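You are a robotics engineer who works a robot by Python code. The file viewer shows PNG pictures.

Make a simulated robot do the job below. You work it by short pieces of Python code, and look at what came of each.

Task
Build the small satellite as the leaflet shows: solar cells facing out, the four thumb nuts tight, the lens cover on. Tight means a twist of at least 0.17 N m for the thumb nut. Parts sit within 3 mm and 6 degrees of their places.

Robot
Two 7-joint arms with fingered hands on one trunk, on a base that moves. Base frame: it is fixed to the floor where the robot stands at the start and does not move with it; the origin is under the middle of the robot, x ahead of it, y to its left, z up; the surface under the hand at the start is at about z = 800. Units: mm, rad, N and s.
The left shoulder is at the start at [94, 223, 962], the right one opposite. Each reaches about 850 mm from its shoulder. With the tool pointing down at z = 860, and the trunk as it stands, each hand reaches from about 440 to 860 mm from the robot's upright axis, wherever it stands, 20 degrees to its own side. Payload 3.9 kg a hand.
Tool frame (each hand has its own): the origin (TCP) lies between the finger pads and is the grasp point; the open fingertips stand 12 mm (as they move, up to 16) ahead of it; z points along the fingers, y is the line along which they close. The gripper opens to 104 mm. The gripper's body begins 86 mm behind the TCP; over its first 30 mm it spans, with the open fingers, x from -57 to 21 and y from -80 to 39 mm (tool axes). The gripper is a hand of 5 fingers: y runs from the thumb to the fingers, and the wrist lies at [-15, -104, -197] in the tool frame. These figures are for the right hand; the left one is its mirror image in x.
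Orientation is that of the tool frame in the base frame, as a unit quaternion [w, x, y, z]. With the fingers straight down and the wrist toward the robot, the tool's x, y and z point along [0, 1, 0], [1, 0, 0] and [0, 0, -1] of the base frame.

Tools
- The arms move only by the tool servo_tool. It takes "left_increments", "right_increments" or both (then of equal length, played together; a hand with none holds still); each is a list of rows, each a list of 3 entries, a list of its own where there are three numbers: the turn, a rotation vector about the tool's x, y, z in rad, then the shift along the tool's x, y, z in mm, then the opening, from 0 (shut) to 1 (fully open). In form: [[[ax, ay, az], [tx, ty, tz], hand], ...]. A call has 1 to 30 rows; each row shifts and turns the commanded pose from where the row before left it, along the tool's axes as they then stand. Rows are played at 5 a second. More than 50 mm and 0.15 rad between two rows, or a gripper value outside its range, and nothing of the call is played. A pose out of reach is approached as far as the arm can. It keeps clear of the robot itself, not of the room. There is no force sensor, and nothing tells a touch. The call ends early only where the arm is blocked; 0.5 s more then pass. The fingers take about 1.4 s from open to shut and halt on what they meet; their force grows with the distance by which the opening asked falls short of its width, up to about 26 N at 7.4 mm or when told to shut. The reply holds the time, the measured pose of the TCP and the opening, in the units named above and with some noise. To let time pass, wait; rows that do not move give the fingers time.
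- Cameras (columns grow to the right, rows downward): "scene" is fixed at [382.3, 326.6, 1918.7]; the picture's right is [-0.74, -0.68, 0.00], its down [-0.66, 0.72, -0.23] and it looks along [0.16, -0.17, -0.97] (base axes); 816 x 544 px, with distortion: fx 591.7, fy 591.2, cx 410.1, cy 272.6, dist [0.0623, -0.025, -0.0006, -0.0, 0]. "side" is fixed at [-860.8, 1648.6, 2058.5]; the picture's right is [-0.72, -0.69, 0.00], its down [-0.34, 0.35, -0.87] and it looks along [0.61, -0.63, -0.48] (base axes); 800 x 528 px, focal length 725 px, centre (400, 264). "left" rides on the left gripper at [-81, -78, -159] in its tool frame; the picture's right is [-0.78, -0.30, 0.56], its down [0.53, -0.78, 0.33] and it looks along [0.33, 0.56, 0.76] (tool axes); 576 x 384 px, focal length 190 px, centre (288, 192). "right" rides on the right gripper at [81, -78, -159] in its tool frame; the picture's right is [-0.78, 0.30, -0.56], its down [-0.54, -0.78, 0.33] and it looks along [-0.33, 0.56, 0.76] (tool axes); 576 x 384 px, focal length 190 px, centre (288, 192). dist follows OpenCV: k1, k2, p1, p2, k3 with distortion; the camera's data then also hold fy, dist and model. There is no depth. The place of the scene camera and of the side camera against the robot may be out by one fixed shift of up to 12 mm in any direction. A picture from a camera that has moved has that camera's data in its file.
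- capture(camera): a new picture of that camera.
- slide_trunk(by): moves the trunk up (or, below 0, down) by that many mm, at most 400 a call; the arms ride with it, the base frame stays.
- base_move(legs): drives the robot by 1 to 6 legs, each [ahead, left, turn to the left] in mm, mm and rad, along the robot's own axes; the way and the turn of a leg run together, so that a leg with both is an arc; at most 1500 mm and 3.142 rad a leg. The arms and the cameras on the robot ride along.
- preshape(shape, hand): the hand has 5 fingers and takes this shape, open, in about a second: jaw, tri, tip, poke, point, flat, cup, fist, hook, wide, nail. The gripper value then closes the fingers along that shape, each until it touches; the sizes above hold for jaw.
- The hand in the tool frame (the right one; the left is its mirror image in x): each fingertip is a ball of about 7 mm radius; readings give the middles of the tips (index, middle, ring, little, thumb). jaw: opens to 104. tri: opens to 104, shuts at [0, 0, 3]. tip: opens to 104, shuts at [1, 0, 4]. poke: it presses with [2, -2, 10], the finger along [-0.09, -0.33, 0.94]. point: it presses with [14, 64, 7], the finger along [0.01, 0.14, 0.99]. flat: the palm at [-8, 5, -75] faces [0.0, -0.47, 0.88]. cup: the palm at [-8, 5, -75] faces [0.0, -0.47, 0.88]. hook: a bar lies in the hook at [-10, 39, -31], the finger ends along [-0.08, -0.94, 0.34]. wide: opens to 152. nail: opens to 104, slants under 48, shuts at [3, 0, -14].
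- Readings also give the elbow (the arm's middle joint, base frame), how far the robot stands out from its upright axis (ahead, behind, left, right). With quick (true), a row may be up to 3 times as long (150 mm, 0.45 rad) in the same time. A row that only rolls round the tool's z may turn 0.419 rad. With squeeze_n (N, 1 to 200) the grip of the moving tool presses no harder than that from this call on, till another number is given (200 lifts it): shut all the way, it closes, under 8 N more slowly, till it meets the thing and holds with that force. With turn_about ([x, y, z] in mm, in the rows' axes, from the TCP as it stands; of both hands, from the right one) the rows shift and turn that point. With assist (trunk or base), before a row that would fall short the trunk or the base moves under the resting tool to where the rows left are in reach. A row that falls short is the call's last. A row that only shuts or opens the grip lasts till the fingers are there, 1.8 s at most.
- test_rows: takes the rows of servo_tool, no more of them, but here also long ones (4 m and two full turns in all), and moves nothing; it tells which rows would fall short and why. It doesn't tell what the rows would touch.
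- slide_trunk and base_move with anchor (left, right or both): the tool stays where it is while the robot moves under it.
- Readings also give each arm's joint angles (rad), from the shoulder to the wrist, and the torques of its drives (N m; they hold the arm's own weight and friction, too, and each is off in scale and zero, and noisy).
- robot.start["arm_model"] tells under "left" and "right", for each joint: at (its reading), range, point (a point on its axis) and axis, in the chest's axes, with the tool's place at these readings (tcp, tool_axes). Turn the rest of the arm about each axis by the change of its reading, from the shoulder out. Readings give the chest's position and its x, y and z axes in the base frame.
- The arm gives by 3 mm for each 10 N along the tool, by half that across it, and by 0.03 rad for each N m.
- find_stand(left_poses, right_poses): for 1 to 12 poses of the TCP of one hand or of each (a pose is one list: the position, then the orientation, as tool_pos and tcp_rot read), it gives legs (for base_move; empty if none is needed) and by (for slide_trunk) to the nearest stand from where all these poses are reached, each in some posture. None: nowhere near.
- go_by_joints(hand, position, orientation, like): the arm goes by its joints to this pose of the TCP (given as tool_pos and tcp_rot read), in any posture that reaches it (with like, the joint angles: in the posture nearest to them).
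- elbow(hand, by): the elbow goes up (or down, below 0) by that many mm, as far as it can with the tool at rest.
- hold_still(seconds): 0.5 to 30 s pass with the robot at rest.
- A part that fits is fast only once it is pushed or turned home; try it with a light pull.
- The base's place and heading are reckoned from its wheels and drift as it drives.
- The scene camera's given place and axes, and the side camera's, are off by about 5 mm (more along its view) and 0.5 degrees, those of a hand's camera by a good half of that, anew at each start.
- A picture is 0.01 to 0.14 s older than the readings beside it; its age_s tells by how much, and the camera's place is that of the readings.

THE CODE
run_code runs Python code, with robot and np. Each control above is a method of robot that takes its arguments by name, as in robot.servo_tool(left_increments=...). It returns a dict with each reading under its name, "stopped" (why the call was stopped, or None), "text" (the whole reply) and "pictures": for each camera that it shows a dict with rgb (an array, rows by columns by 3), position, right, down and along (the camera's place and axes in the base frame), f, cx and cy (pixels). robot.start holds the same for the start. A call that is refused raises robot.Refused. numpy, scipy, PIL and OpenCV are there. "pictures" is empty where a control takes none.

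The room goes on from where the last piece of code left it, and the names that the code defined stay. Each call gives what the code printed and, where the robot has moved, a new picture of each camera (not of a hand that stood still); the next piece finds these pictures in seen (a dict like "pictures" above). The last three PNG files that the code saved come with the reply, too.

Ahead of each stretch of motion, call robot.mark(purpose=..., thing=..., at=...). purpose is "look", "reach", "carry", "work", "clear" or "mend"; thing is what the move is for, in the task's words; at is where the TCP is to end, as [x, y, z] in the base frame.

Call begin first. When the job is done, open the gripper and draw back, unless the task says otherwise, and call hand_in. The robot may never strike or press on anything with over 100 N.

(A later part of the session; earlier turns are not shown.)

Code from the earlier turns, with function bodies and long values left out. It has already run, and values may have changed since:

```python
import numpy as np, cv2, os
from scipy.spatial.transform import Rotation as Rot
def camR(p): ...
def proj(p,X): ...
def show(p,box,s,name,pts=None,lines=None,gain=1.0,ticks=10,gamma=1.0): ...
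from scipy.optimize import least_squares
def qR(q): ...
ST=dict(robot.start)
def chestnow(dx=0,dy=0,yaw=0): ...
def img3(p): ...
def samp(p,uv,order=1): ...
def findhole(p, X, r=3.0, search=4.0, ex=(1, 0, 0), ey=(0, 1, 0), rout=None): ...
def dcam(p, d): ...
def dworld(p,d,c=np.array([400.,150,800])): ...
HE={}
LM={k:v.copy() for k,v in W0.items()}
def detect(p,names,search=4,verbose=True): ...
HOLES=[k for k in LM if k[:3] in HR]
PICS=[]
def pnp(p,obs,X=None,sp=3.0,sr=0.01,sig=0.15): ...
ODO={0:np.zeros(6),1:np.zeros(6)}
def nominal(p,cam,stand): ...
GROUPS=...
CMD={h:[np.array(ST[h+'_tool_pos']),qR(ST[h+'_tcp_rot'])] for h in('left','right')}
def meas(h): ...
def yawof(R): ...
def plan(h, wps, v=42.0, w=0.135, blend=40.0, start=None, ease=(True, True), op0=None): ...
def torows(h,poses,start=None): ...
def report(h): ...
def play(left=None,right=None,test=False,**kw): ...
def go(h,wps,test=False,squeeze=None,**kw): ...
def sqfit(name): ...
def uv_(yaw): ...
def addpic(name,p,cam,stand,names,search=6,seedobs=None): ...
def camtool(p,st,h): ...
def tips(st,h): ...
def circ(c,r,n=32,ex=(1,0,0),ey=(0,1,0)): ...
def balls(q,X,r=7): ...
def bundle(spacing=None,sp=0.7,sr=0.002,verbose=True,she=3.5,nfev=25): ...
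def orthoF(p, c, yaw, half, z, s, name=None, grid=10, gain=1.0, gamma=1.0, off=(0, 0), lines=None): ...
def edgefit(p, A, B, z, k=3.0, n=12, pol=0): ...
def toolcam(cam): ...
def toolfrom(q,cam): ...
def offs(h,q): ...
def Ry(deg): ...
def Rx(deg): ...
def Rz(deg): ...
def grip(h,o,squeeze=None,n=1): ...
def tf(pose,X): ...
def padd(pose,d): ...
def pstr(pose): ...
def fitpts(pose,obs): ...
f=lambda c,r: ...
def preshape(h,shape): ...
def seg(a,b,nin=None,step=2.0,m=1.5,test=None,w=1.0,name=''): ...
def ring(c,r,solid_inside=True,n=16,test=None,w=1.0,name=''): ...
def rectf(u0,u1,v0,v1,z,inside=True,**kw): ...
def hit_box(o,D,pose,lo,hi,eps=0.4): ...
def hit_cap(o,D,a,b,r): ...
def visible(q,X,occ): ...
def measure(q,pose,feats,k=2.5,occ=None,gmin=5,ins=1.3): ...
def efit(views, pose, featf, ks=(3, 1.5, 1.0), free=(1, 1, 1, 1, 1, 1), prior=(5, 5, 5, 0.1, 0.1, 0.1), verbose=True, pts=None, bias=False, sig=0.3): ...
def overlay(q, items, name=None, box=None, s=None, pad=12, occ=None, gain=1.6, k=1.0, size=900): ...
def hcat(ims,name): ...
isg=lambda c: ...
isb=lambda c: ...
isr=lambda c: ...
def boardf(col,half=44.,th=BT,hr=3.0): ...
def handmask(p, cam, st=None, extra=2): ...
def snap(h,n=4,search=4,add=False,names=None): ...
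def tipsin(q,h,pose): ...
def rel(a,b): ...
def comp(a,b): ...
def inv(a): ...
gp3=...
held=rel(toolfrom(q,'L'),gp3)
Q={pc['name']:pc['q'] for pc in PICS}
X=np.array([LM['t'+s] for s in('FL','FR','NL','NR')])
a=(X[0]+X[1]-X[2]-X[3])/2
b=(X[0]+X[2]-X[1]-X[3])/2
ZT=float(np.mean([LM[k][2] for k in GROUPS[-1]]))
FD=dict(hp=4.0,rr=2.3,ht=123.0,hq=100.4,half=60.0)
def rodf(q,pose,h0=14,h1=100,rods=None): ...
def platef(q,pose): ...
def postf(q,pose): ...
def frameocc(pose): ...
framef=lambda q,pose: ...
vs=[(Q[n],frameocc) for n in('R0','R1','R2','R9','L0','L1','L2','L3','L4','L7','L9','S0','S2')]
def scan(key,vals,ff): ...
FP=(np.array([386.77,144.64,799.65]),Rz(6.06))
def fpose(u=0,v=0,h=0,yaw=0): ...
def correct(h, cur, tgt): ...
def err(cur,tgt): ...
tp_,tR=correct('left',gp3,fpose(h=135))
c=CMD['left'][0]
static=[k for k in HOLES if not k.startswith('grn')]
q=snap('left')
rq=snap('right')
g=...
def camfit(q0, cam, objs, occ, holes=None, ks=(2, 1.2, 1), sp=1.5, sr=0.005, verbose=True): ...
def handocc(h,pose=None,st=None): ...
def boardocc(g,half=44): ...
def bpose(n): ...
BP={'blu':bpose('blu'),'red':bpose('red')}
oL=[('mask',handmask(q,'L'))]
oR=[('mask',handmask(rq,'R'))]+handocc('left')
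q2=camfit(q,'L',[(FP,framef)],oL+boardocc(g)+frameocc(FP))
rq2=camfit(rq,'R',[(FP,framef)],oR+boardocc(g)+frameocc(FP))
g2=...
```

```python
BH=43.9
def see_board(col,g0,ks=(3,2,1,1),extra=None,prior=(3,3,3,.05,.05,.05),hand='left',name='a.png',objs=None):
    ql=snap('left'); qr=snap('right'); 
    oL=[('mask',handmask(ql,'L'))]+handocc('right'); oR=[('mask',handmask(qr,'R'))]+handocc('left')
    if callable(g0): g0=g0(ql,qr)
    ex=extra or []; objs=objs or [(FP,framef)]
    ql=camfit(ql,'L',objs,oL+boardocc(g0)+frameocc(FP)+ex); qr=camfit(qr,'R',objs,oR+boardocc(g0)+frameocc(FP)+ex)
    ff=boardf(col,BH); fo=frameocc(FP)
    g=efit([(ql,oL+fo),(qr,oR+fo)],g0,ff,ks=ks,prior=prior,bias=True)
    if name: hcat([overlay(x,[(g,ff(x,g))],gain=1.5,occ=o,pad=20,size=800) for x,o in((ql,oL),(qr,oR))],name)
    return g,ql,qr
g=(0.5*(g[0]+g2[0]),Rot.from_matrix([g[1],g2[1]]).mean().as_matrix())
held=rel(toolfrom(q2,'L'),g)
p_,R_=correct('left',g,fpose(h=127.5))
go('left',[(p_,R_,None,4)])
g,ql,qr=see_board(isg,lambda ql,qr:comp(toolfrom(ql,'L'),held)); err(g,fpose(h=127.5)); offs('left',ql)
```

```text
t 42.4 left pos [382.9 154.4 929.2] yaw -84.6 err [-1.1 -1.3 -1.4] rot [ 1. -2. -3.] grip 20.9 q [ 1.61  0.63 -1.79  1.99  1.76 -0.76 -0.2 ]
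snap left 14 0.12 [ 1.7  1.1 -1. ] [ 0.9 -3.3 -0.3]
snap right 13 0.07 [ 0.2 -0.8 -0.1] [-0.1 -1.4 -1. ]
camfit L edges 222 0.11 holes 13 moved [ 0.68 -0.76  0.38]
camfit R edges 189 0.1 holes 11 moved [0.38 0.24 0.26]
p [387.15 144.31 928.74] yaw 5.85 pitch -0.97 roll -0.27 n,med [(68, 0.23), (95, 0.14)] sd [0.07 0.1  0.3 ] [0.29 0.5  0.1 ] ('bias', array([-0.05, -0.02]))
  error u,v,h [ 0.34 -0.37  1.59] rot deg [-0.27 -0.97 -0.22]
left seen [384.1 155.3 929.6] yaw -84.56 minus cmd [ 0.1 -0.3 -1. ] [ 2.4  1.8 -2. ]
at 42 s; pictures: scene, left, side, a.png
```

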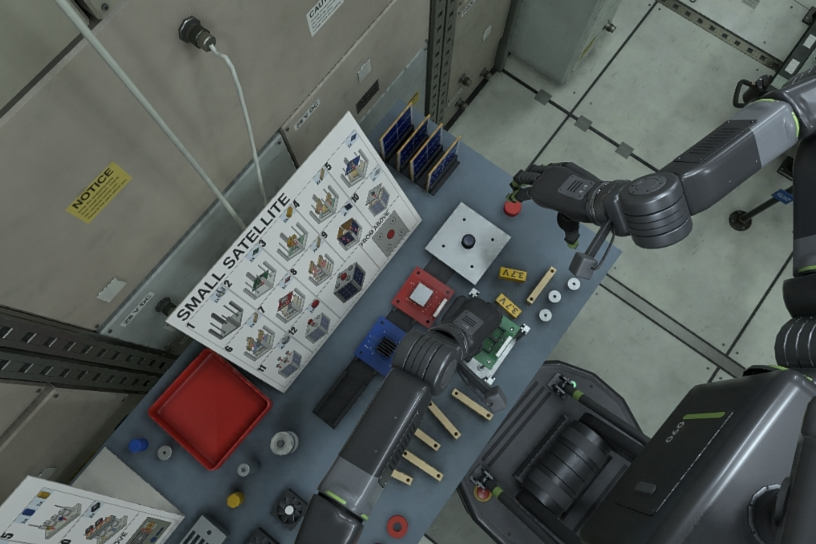

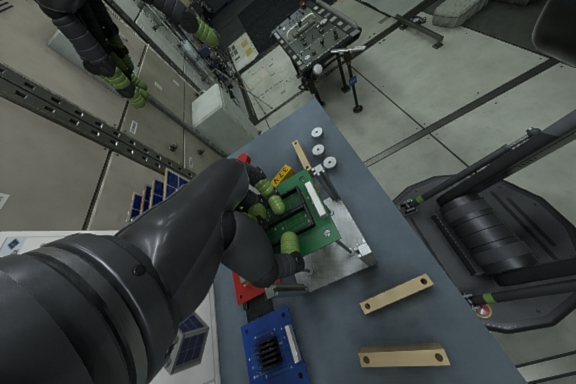

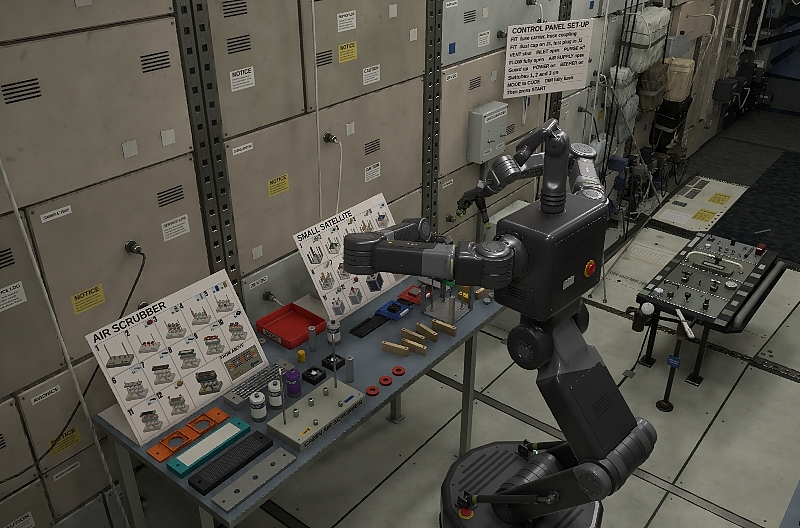

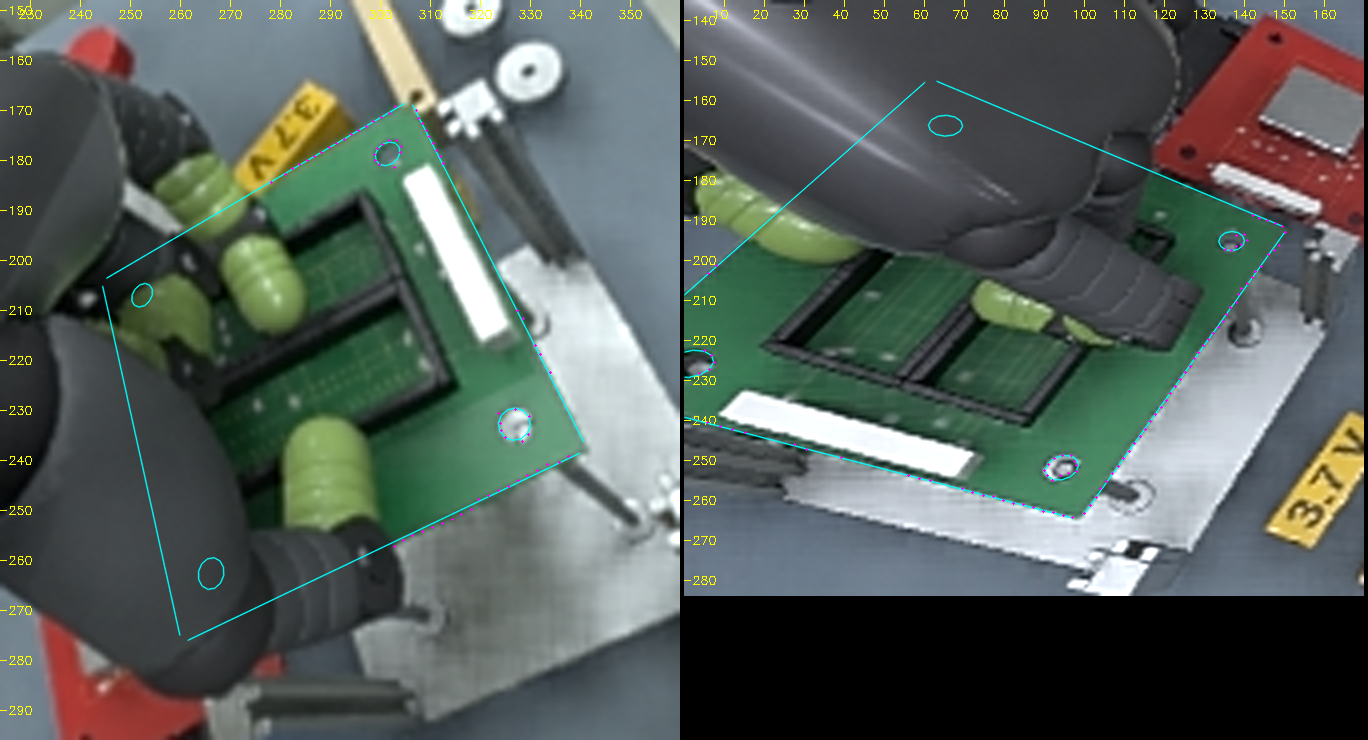

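```python
held=rel(toolfrom(ql,'L'),g)
p_,R_=correct('left',g,fpose(h=126)); p_[:2]=0.5*(p_[:2]+CMD['left'][0][:2])+np.array([-.1,.1]); R_=Rot.from_matrix([R_,CMD['left'][1]]).mean().as_matrix()
go('left',[(p_,R_,None,2.5),(p_+[0,0,-12],None,None,2.5)],blend=0)
g,ql,qr=see_board(isg,lambda ql,qr:comp(toolfrom(ql,'L'),held)); err(g,fpose(h=114)); offs('left',ql)
```

```text
t 44.8 left pos [383.2 154.8 912.2] yaw -84.5 err [-0.5 -1.1 -3.4] rot [-4. -1. -2.] grip 21.1 q [ 1.57  0.62 -1.8   1.97  1.74 -0.74 -0.22]
snap left 12 0.1 [ 0.5  0.2 -0.8] [ 1.2 -0.1  0.3]
snap right 13 0.12 [-0.5 -0.6 -0.3] [-0.2  0.9 -1.3]
camfit L edges 179 0.09 holes 12 moved [ 0.37 -0.52  0.31]
camfit R edges 156 0.11 holes 12 moved [ 0.44 -0.23  0.5 ]
p [386.93 144.37 912.1 ] yaw 5.14 pitch -3.69 roll 0.75 n,med [(50, 0.2), (90, 0.21)] sd [0.08 0.13 0.34] [0.35 0.64 0.1 ] ('bias', array([-0.1 ,  0.12]))
  error u,v,h [ 0.13 -0.28 -1.55] rot deg [ 0.72 -3.7  -0.89]
left seen [383.5 155.3 913.1] yaw -84.59 minus cmd [-0.2 -0.6 -2.5] [-3.7  0.3 -4.4]
at 45 s; pictures: scene, left, side, a.png
```

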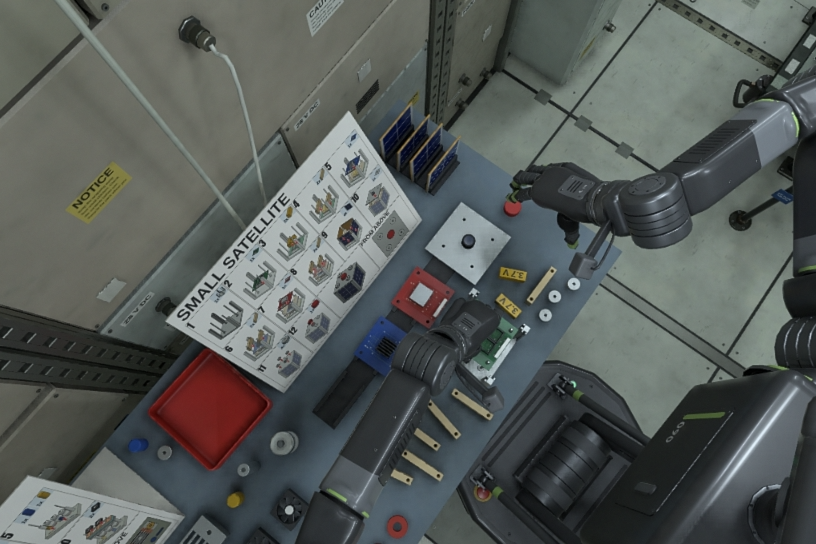

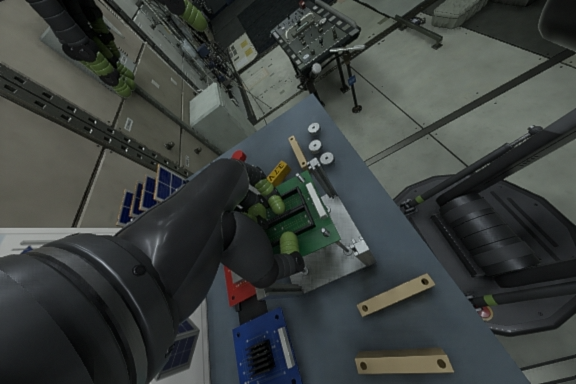

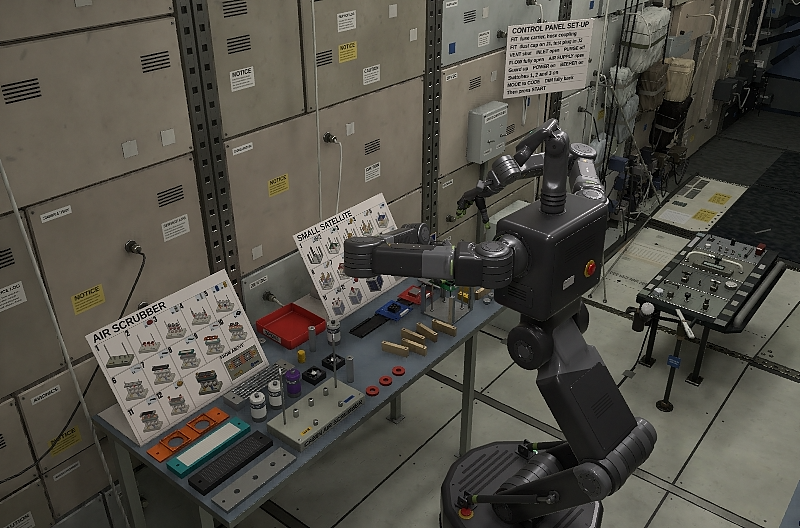

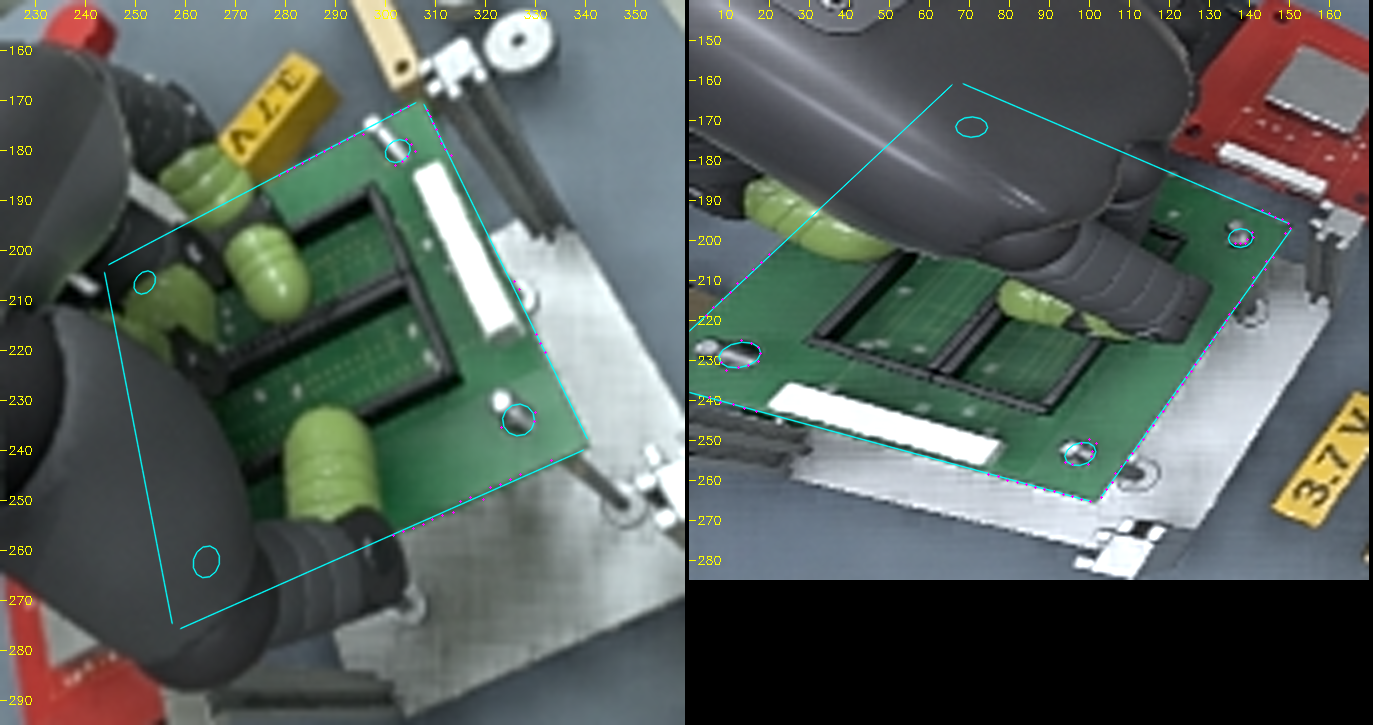

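```python
held=rel(toolfrom(ql,'L'),g)
tg=fpose(h=43); tg=(tg[0],tg[1]@Rz(-0.2)@Ry(-2.5))
p_,R_=correct('left',g,tg); print(p_,CMD['left'][0])
robot.mark(purpose='carry',thing='green board',at=p_.tolist())
go('left',[(np.r_[p_[:2],905],R_,None,6),(p_,None,None,8)],blend=0)
print(ST['left_joint torques'],ST['left_fingertips'])
g,ql,qr=see_board(isg,lambda ql,qr:comp(toolfrom(ql,'L'),held),ks=(5,3,2,1)); err(g,fpose(h=43)); offs('left',ql)
def rodlines(q,h0=6,h1=122.8): return [proj(q,tf(FP,[(a,b,h0),(a,b,h1)])) for a in(34,-34) for b in(34,-34)]
hcat([show(ql,(170,120,400,330),4,None,gain=2,gamma=.8,lines=rodlines(ql),ticks=20),show(qr,(0,110,200,310),4,None,gain=2,gamma=.8,lines=rodlines(qr),ticks=20)],'b.png')
```

```text
[383.48813053 156.19807449 846.02077221] [383.71427742 155.91631439 915.58446473]
t 48.2 left pos [382.1 155.6 845.7] yaw -83.5 err [-1.4 -0.6 -0.3] rot [3. 4. 2.] grip 21.0 q [ 1.44  0.6  -1.86  1.88  1.67 -0.64 -0.28]
[13.59, 0.03, 7.16, 1.29, 0.26, 0.7, -0.07] [[-4.3, 18.0, -13.5], [9.3, -1.8, -58.0], [24.6, -5.6, -64.6], [37.6, -6.0, -70.6], [-1.3, -18.7, -14.3]]
snap left 9 0.14 [0.4 1.1 0.6] [ 0.9 -0.6 -1.1]
snap right 14 0.08 [ 0.  -0.3 -0.1] [ 0.7 -0.7 -0.9]
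camfit L edges 150 0.14 holes 9 moved [ 0.35 -0.33  0.4 ]
camfit R edges 216 0.11 holes 14 moved [0.29 0.47 0.23]
p [386.54 145.05 843.46] yaw 5.92 pitch -7.99 roll -1.91 n,med [(30, 0.07), (85, 0.11)] sd [0.12 0.12 0.5 ] [0.49 0.84 0.11] ('bias', array([-0.03, -0.03]))
  error u,v,h [-0.19  0.44  0.81] rot deg [-1.92 -7.98 -0.27]
left seen [383.  156.6 844.9] yaw -83.51 minus cmd [-0.5  0.4 -1.2] [2.5 4.7 2.3]
at 48 s; pictures: scene, left, side, a.png, b.png
```

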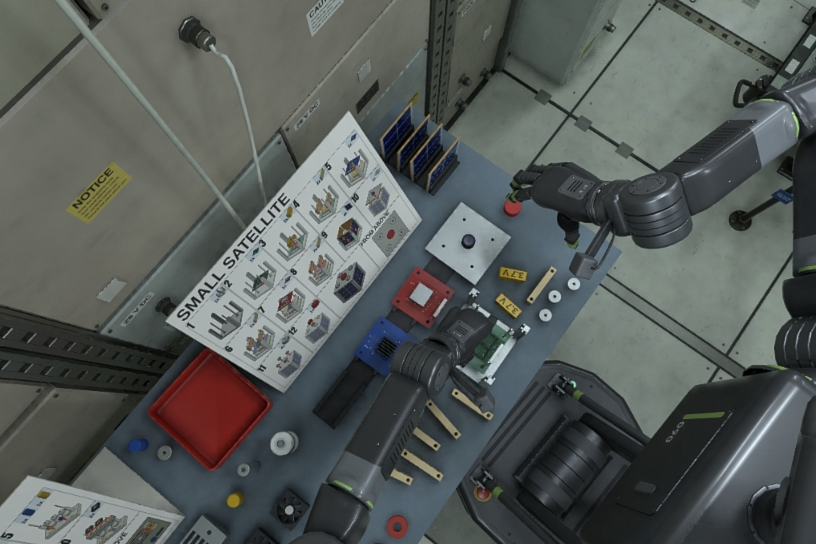

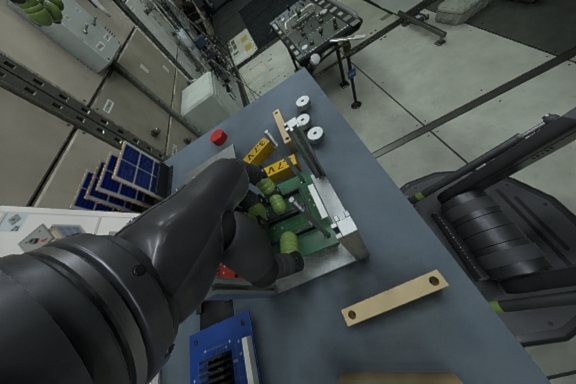

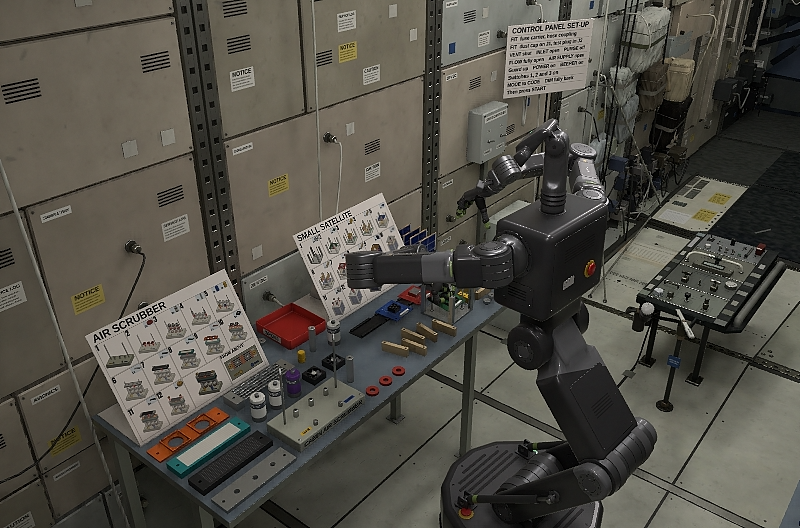

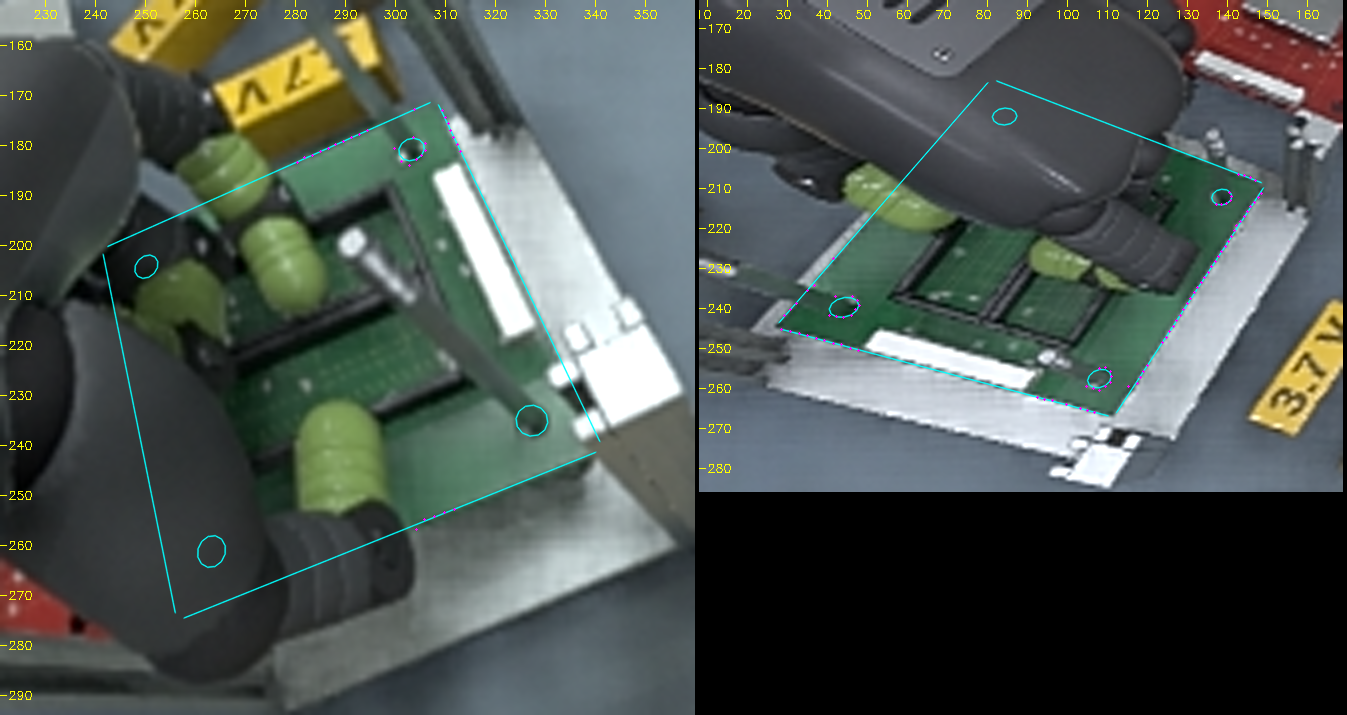

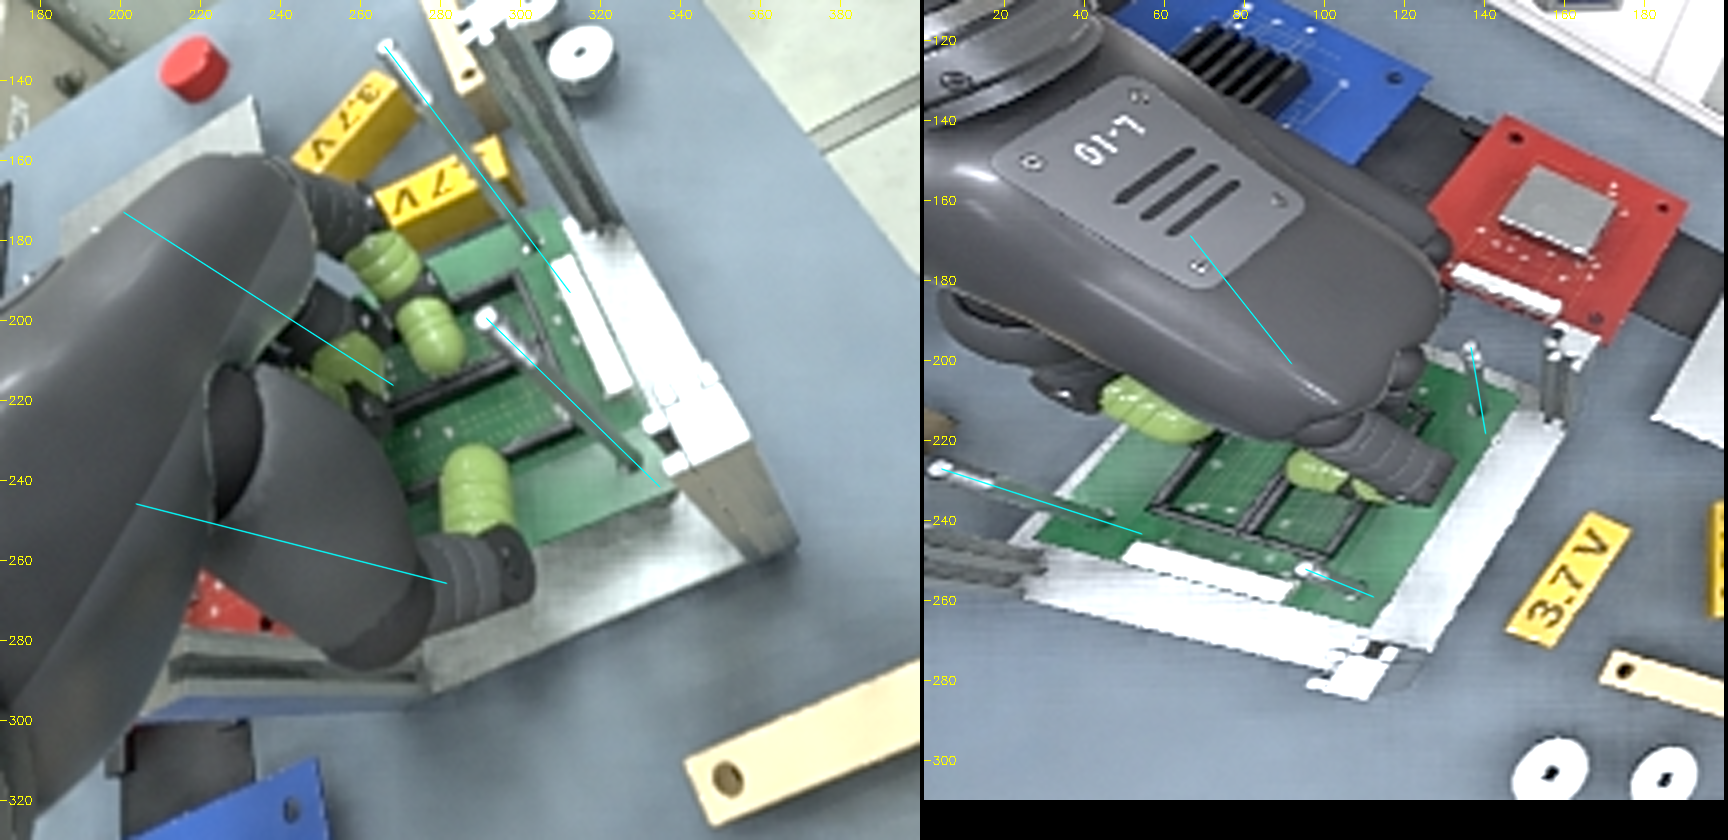

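```python
held=rel(toolfrom(ql,'L'),g)
go('left',[(CMD['left'][0]+[0.3,-0.2,-9],None,None,3)])
print(ST['left_joint torques'],ST['left_fingertips'])
g,ql,qr=see_board(isg,lambda ql,qr:comp(toolfrom(ql,'L'),held),ks=(4,3,2,1)); err(g,fpose(h=12.3)); offs('left',ql)
tl=toolfrom(ql,'L'); print('rod tips in tool',((tf(FP,[(34,34,122.8),(34,-34,122.8),(-34,34,122.8),(-34,-34,122.8),(52,52,99.7)])-tl[0])@tl[1]).round(1))
```

```text
t 50.4 left pos [383.1 155.4 834.3] yaw -83.6 err [-0.7 -0.6 -2.7] rot [2. 4. 0.] grip 21.0 q [ 1.42  0.59 -1.86  1.86  1.66 -0.63 -0.3 ]
[13.43, -0.75, 6.88, 1.21, 0.24, 0.77, -0.04] [[-4.3, 18.0, -13.5], [9.3, -1.8, -58.0], [24.6, -5.6, -64.6], [37.6, -6.0, -70.6], [-3.0, -17.9, -13.9]]
snap left 11 0.19 [-1.3 -1.4 -2.3] [ 0.4 -0.2 -1.2]
snap right 14 0.08 [ 1.3 -1.1 -2. ] [ 0.8 -0.3 -0.5]
camfit L edges 163 0.14 holes 10 moved [-0.04 -0.07  0.09]
camfit R edges 220 0.12 holes 14 moved [0.33 0.37 0.2 ]
p [386.71 144.69 835.34] yaw 7.02 pitch -5.23 roll -1.74 n,med [(34, 0.09), (93, 0.11)] sd [0.09 0.11 0.36] [0.37 0.7  0.11] ('bias', array([-0.05,  0.01]))
  error u,v,h [-0.06  0.05 23.39] rot deg [-1.7  -5.24  0.88]
left seen [383.6 156.1 836.8] yaw -83.60 minus cmd [-0.2  0.1 -0.3] [2.  4.8 0.8]
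rod tips in tool [[ 20.3 -21.3 -90.9]
 [ 20.   46.7 -90.3]
 [-46.6 -21.7 -78.9]
 [-46.9  46.3 -78.2]
 [ 42.2 -39.4 -71.5]]
at 50 s; pictures: scene, left, side, a.png
```

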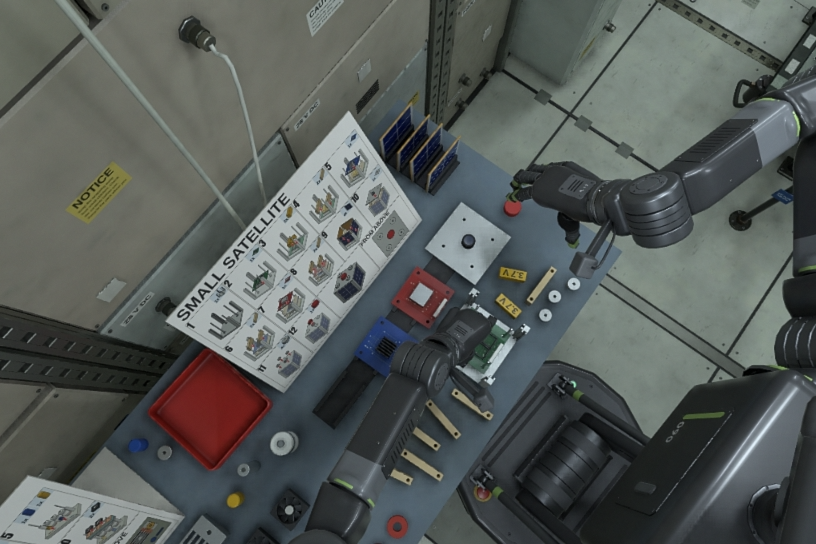

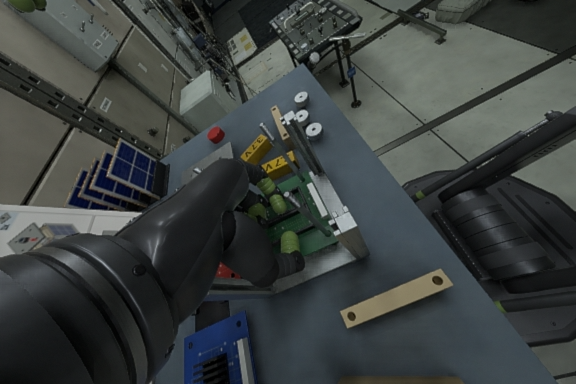

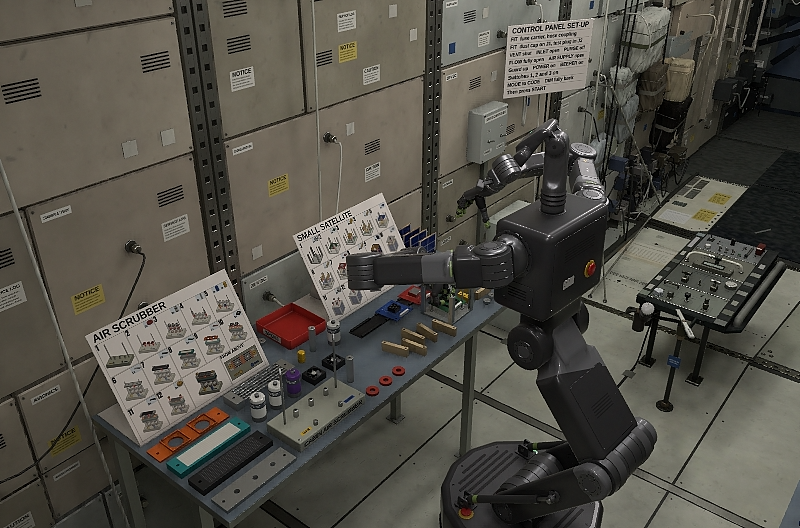

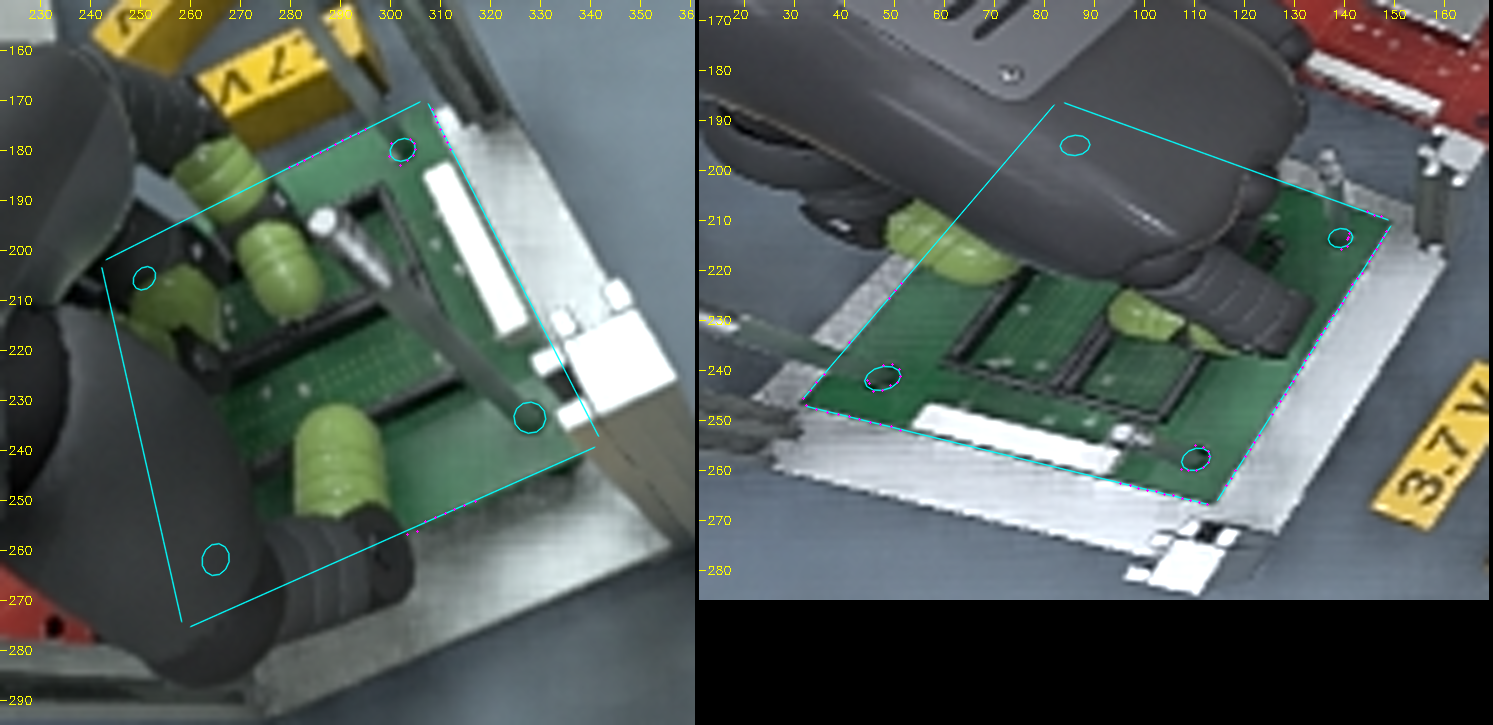

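```python
held=rel(toolfrom(ql,'L'),g)
go('left',[(CMD['left'][0]+[0,0,-5],None,None,3)])
print(ST['left_joint torques'],ST['left_fingertips'])
g,ql,qr=see_board(isg,lambda ql,qr:comp(toolfrom(ql,'L'),held),ks=(4,3,2,1),name=None); err(g,fpose(h=12.3)); offs('left',ql)
tl=toolfrom(ql,'L'); print('rod tips in tool',((tf(FP,[(34,34,122.8),(34,-34,122.8)])-tl[0])@tl[1]).round(1))
```

```text
t 51.3 left pos [383.5 155.9 829.4] yaw -83.7 err [-0.3 -0.1 -2.6] rot [ 2.  4. -2.] grip 21.0 q [ 1.42  0.59 -1.88  1.86  1.67 -0.62 -0.3 ]
[13.31, -0.49, 6.11, 1.53, 0.31, 0.46, 0.06] [[-4.3, 18.0, -13.5], [9.3, -1.8, -58.0], [24.6, -5.6, -64.6], [37.6, -6.0, -70.6], [-3.0, -17.9, -13.9]]
snap left 10 0.1 [ 1.3  0.5 -1.1] [ 1.  -0.3 -1.5]
snap right 14 0.08 [ 0.1 -0.5 -0.1] [ 1.3 -0.7 -0.4]
camfit L edges 169 0.18 holes 10 moved [ 0.2  -0.17  0.25]
camfit R edges 226 0.14 holes 14 moved [0.36 0.41 0.17]
p [386.68 144.42 829.39] yaw 7.01 pitch -4.86 roll -1.41 n,med [(28, 0.11), (104, 0.07)] sd [0.09 0.11 0.39] [0.39 0.71 0.1 ] ('bias', array([-0.02, -0.04]))
  error u,v,h [-0.11 -0.21 17.44] rot deg [-1.37 -4.87  0.89]
left seen [383.7 156.  830.5] yaw -83.66 minus cmd [-0.  -0.  -1.5] [ 1.9  4.5 -0.2]
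rod tips in tool [[ 19.1 -21.4 -97. ]
 [ 18.8  46.6 -96.4]]
at 51 s; pictures: scene, left, side
```

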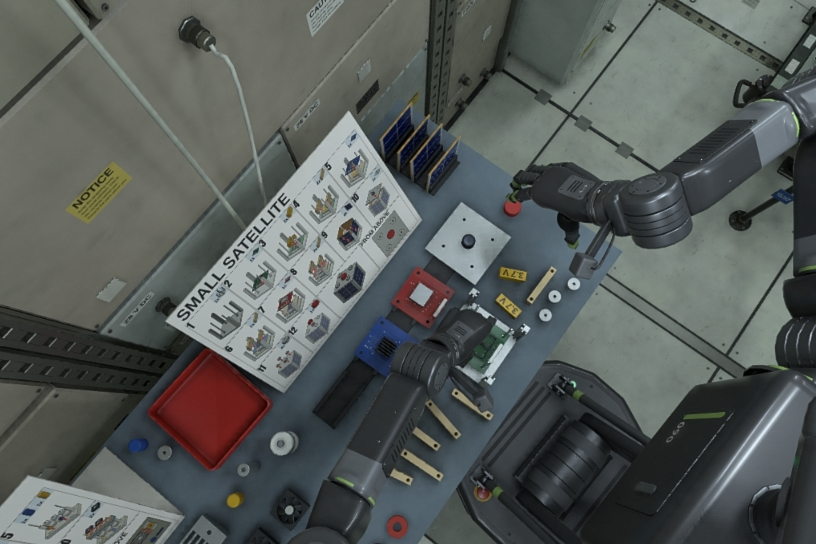

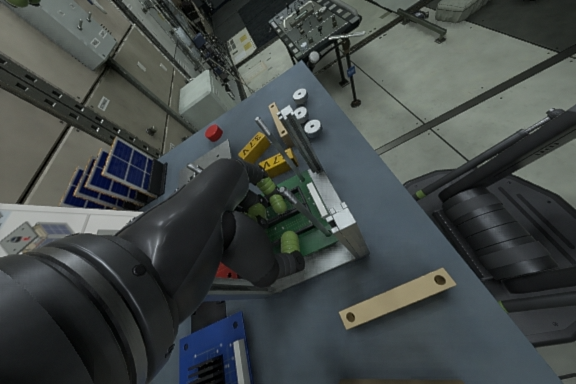

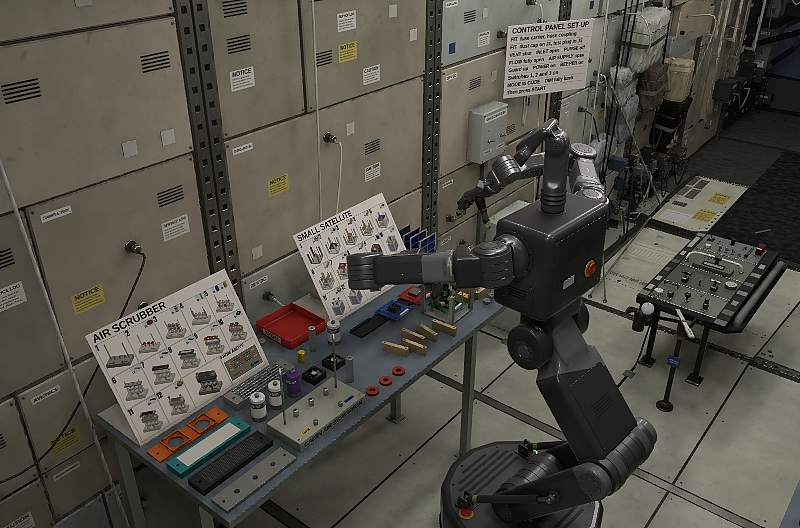

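```python
held=rel(toolfrom(ql,'L'),g)
go('left',[(CMD['left'][0]+[0,0,-7],None,None,3)])
print(ST['left_joint torques'],ST['left_fingertips'])
g,ql,qr=see_board(isg,lambda ql,qr:comp(toolfrom(ql,'L'),held),ks=(4,3,2,1),name=None); err(g,fpose(h=12.3)); offs('left',ql)
tl=toolfrom(ql,'L'); print('rod tips in tool',((tf(FP,[(34,34,122.8),(34,-34,122.8)])-tl[0])@tl[1]).round(1))
```

```text
t 52.4 left pos [384.5 154.1 829.5] yaw -83.8 err [ 0.7 -1.9  4.5] rot [ 9. -4. -2.] grip 21.0 q [ 1.42  0.58 -1.88  1.85  1.66 -0.61 -0.3 ]
[9.79, -1.07, 3.08, 0.97, 0.08, 0.23, 0.07] [[-4.3, 18.0, -13.5], [9.3, -1.8, -58.0], [24.6, -5.6, -64.6], [37.6, -6.0, -70.6], [-3.0, -17.9, -13.9]]
snap left 11 0.13 [ 0.5 -0.8 -0.5] [-0.5 -0.4 -1.8]
snap right 14 0.08 [0.4 0.9 1.3] [-0.3 -0.5 -1. ]
camfit L edges 173 0.17 holes 11 moved [ 0.16 -0.04  0.1 ]
camfit R edges 228 0.12 holes 14 moved [0.54 0.19 0.16]
p [387.18 144.15 827.17] yaw 6.47 pitch -3.96 roll -1.28 n,med [(34, 0.13), (98, 0.07)] sd [0.08 0.12 0.39] [0.41 0.7  0.11] ('bias', array([-0.08, -0.02]))
  error u,v,h [ 0.36 -0.53 15.22] rot deg [-1.26 -3.96  0.37]
left seen [384.5 155.7 828.2] yaw -83.76 minus cmd [ 0.7 -0.3  3.2] [ 6.8 -2.1 -1.9]
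rod tips in tool [[ 18.7 -22.3 -98.9]
 [ 18.5  45.7 -98.6]]
at 52 s; pictures: scene, side
```

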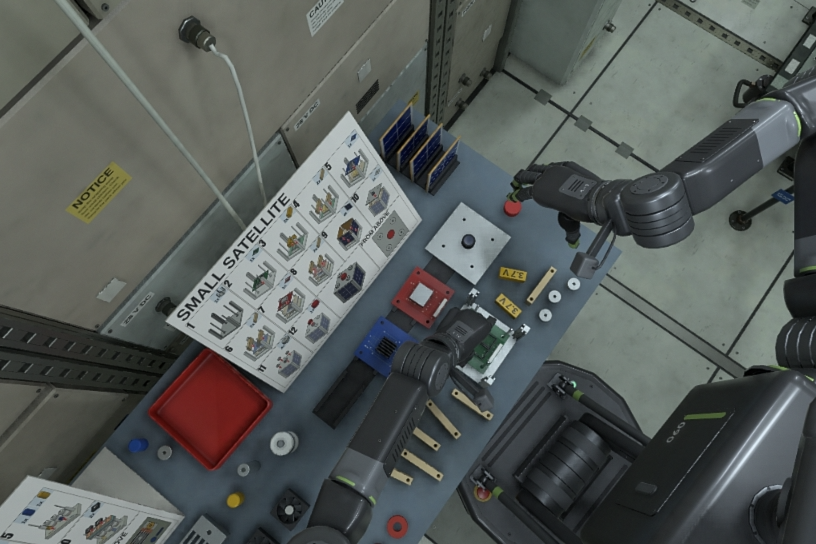

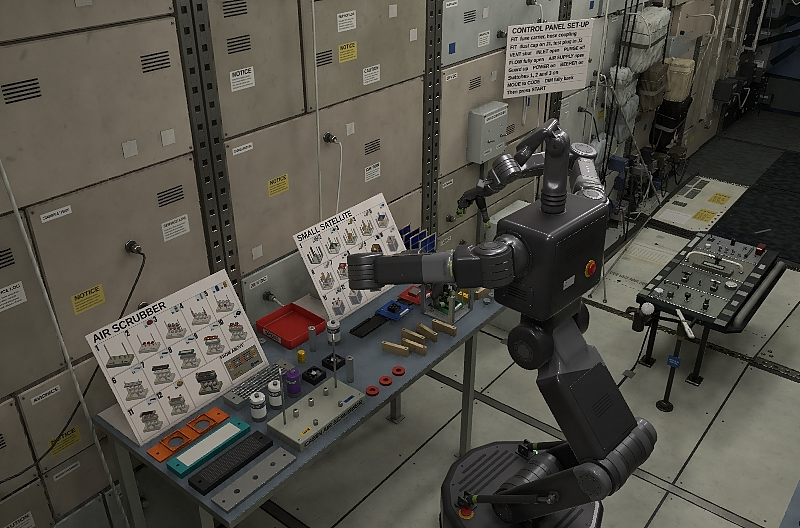

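```python
c=CMD['left'][0].copy(); Rc=CMD['left'][1]
robot.mark(purpose='clear',thing='green board',at=[float(c[0]),float(c[1]),950.])
play(left=[(c+[0,0,4.5],Rc,0.12),(c+[0,0,4.5],Rc,0.30)])
ql=snap('left'); print(ST['left_fingertips'])
show(ql,(220,140,380,300),6,'a.png',gain=1.8)
```

```text
t 53.9 left pos [384.1 155.5 828.4] yaw -83.7 err [ 0.3 -0.5 -1.1] rot [ 9.  2. -0.] grip 31.6 q [ 1.42  0.58 -1.88  1.85  1.66 -0.62 -0.3 ]
snap left 11 0.09 [ 0.4 -0.3 -0.1] [ 1.1  0.7 -0. ]
[[-1.4, 23.1, -14.2], [9.7, -4.3, -47.9], [25.5, -7.0, -56.9], [36.4, -7.6, -63.4], [-0.6, -24.0, -16.0]]
at 54 s; pictures: scene, left, side, a.png
```

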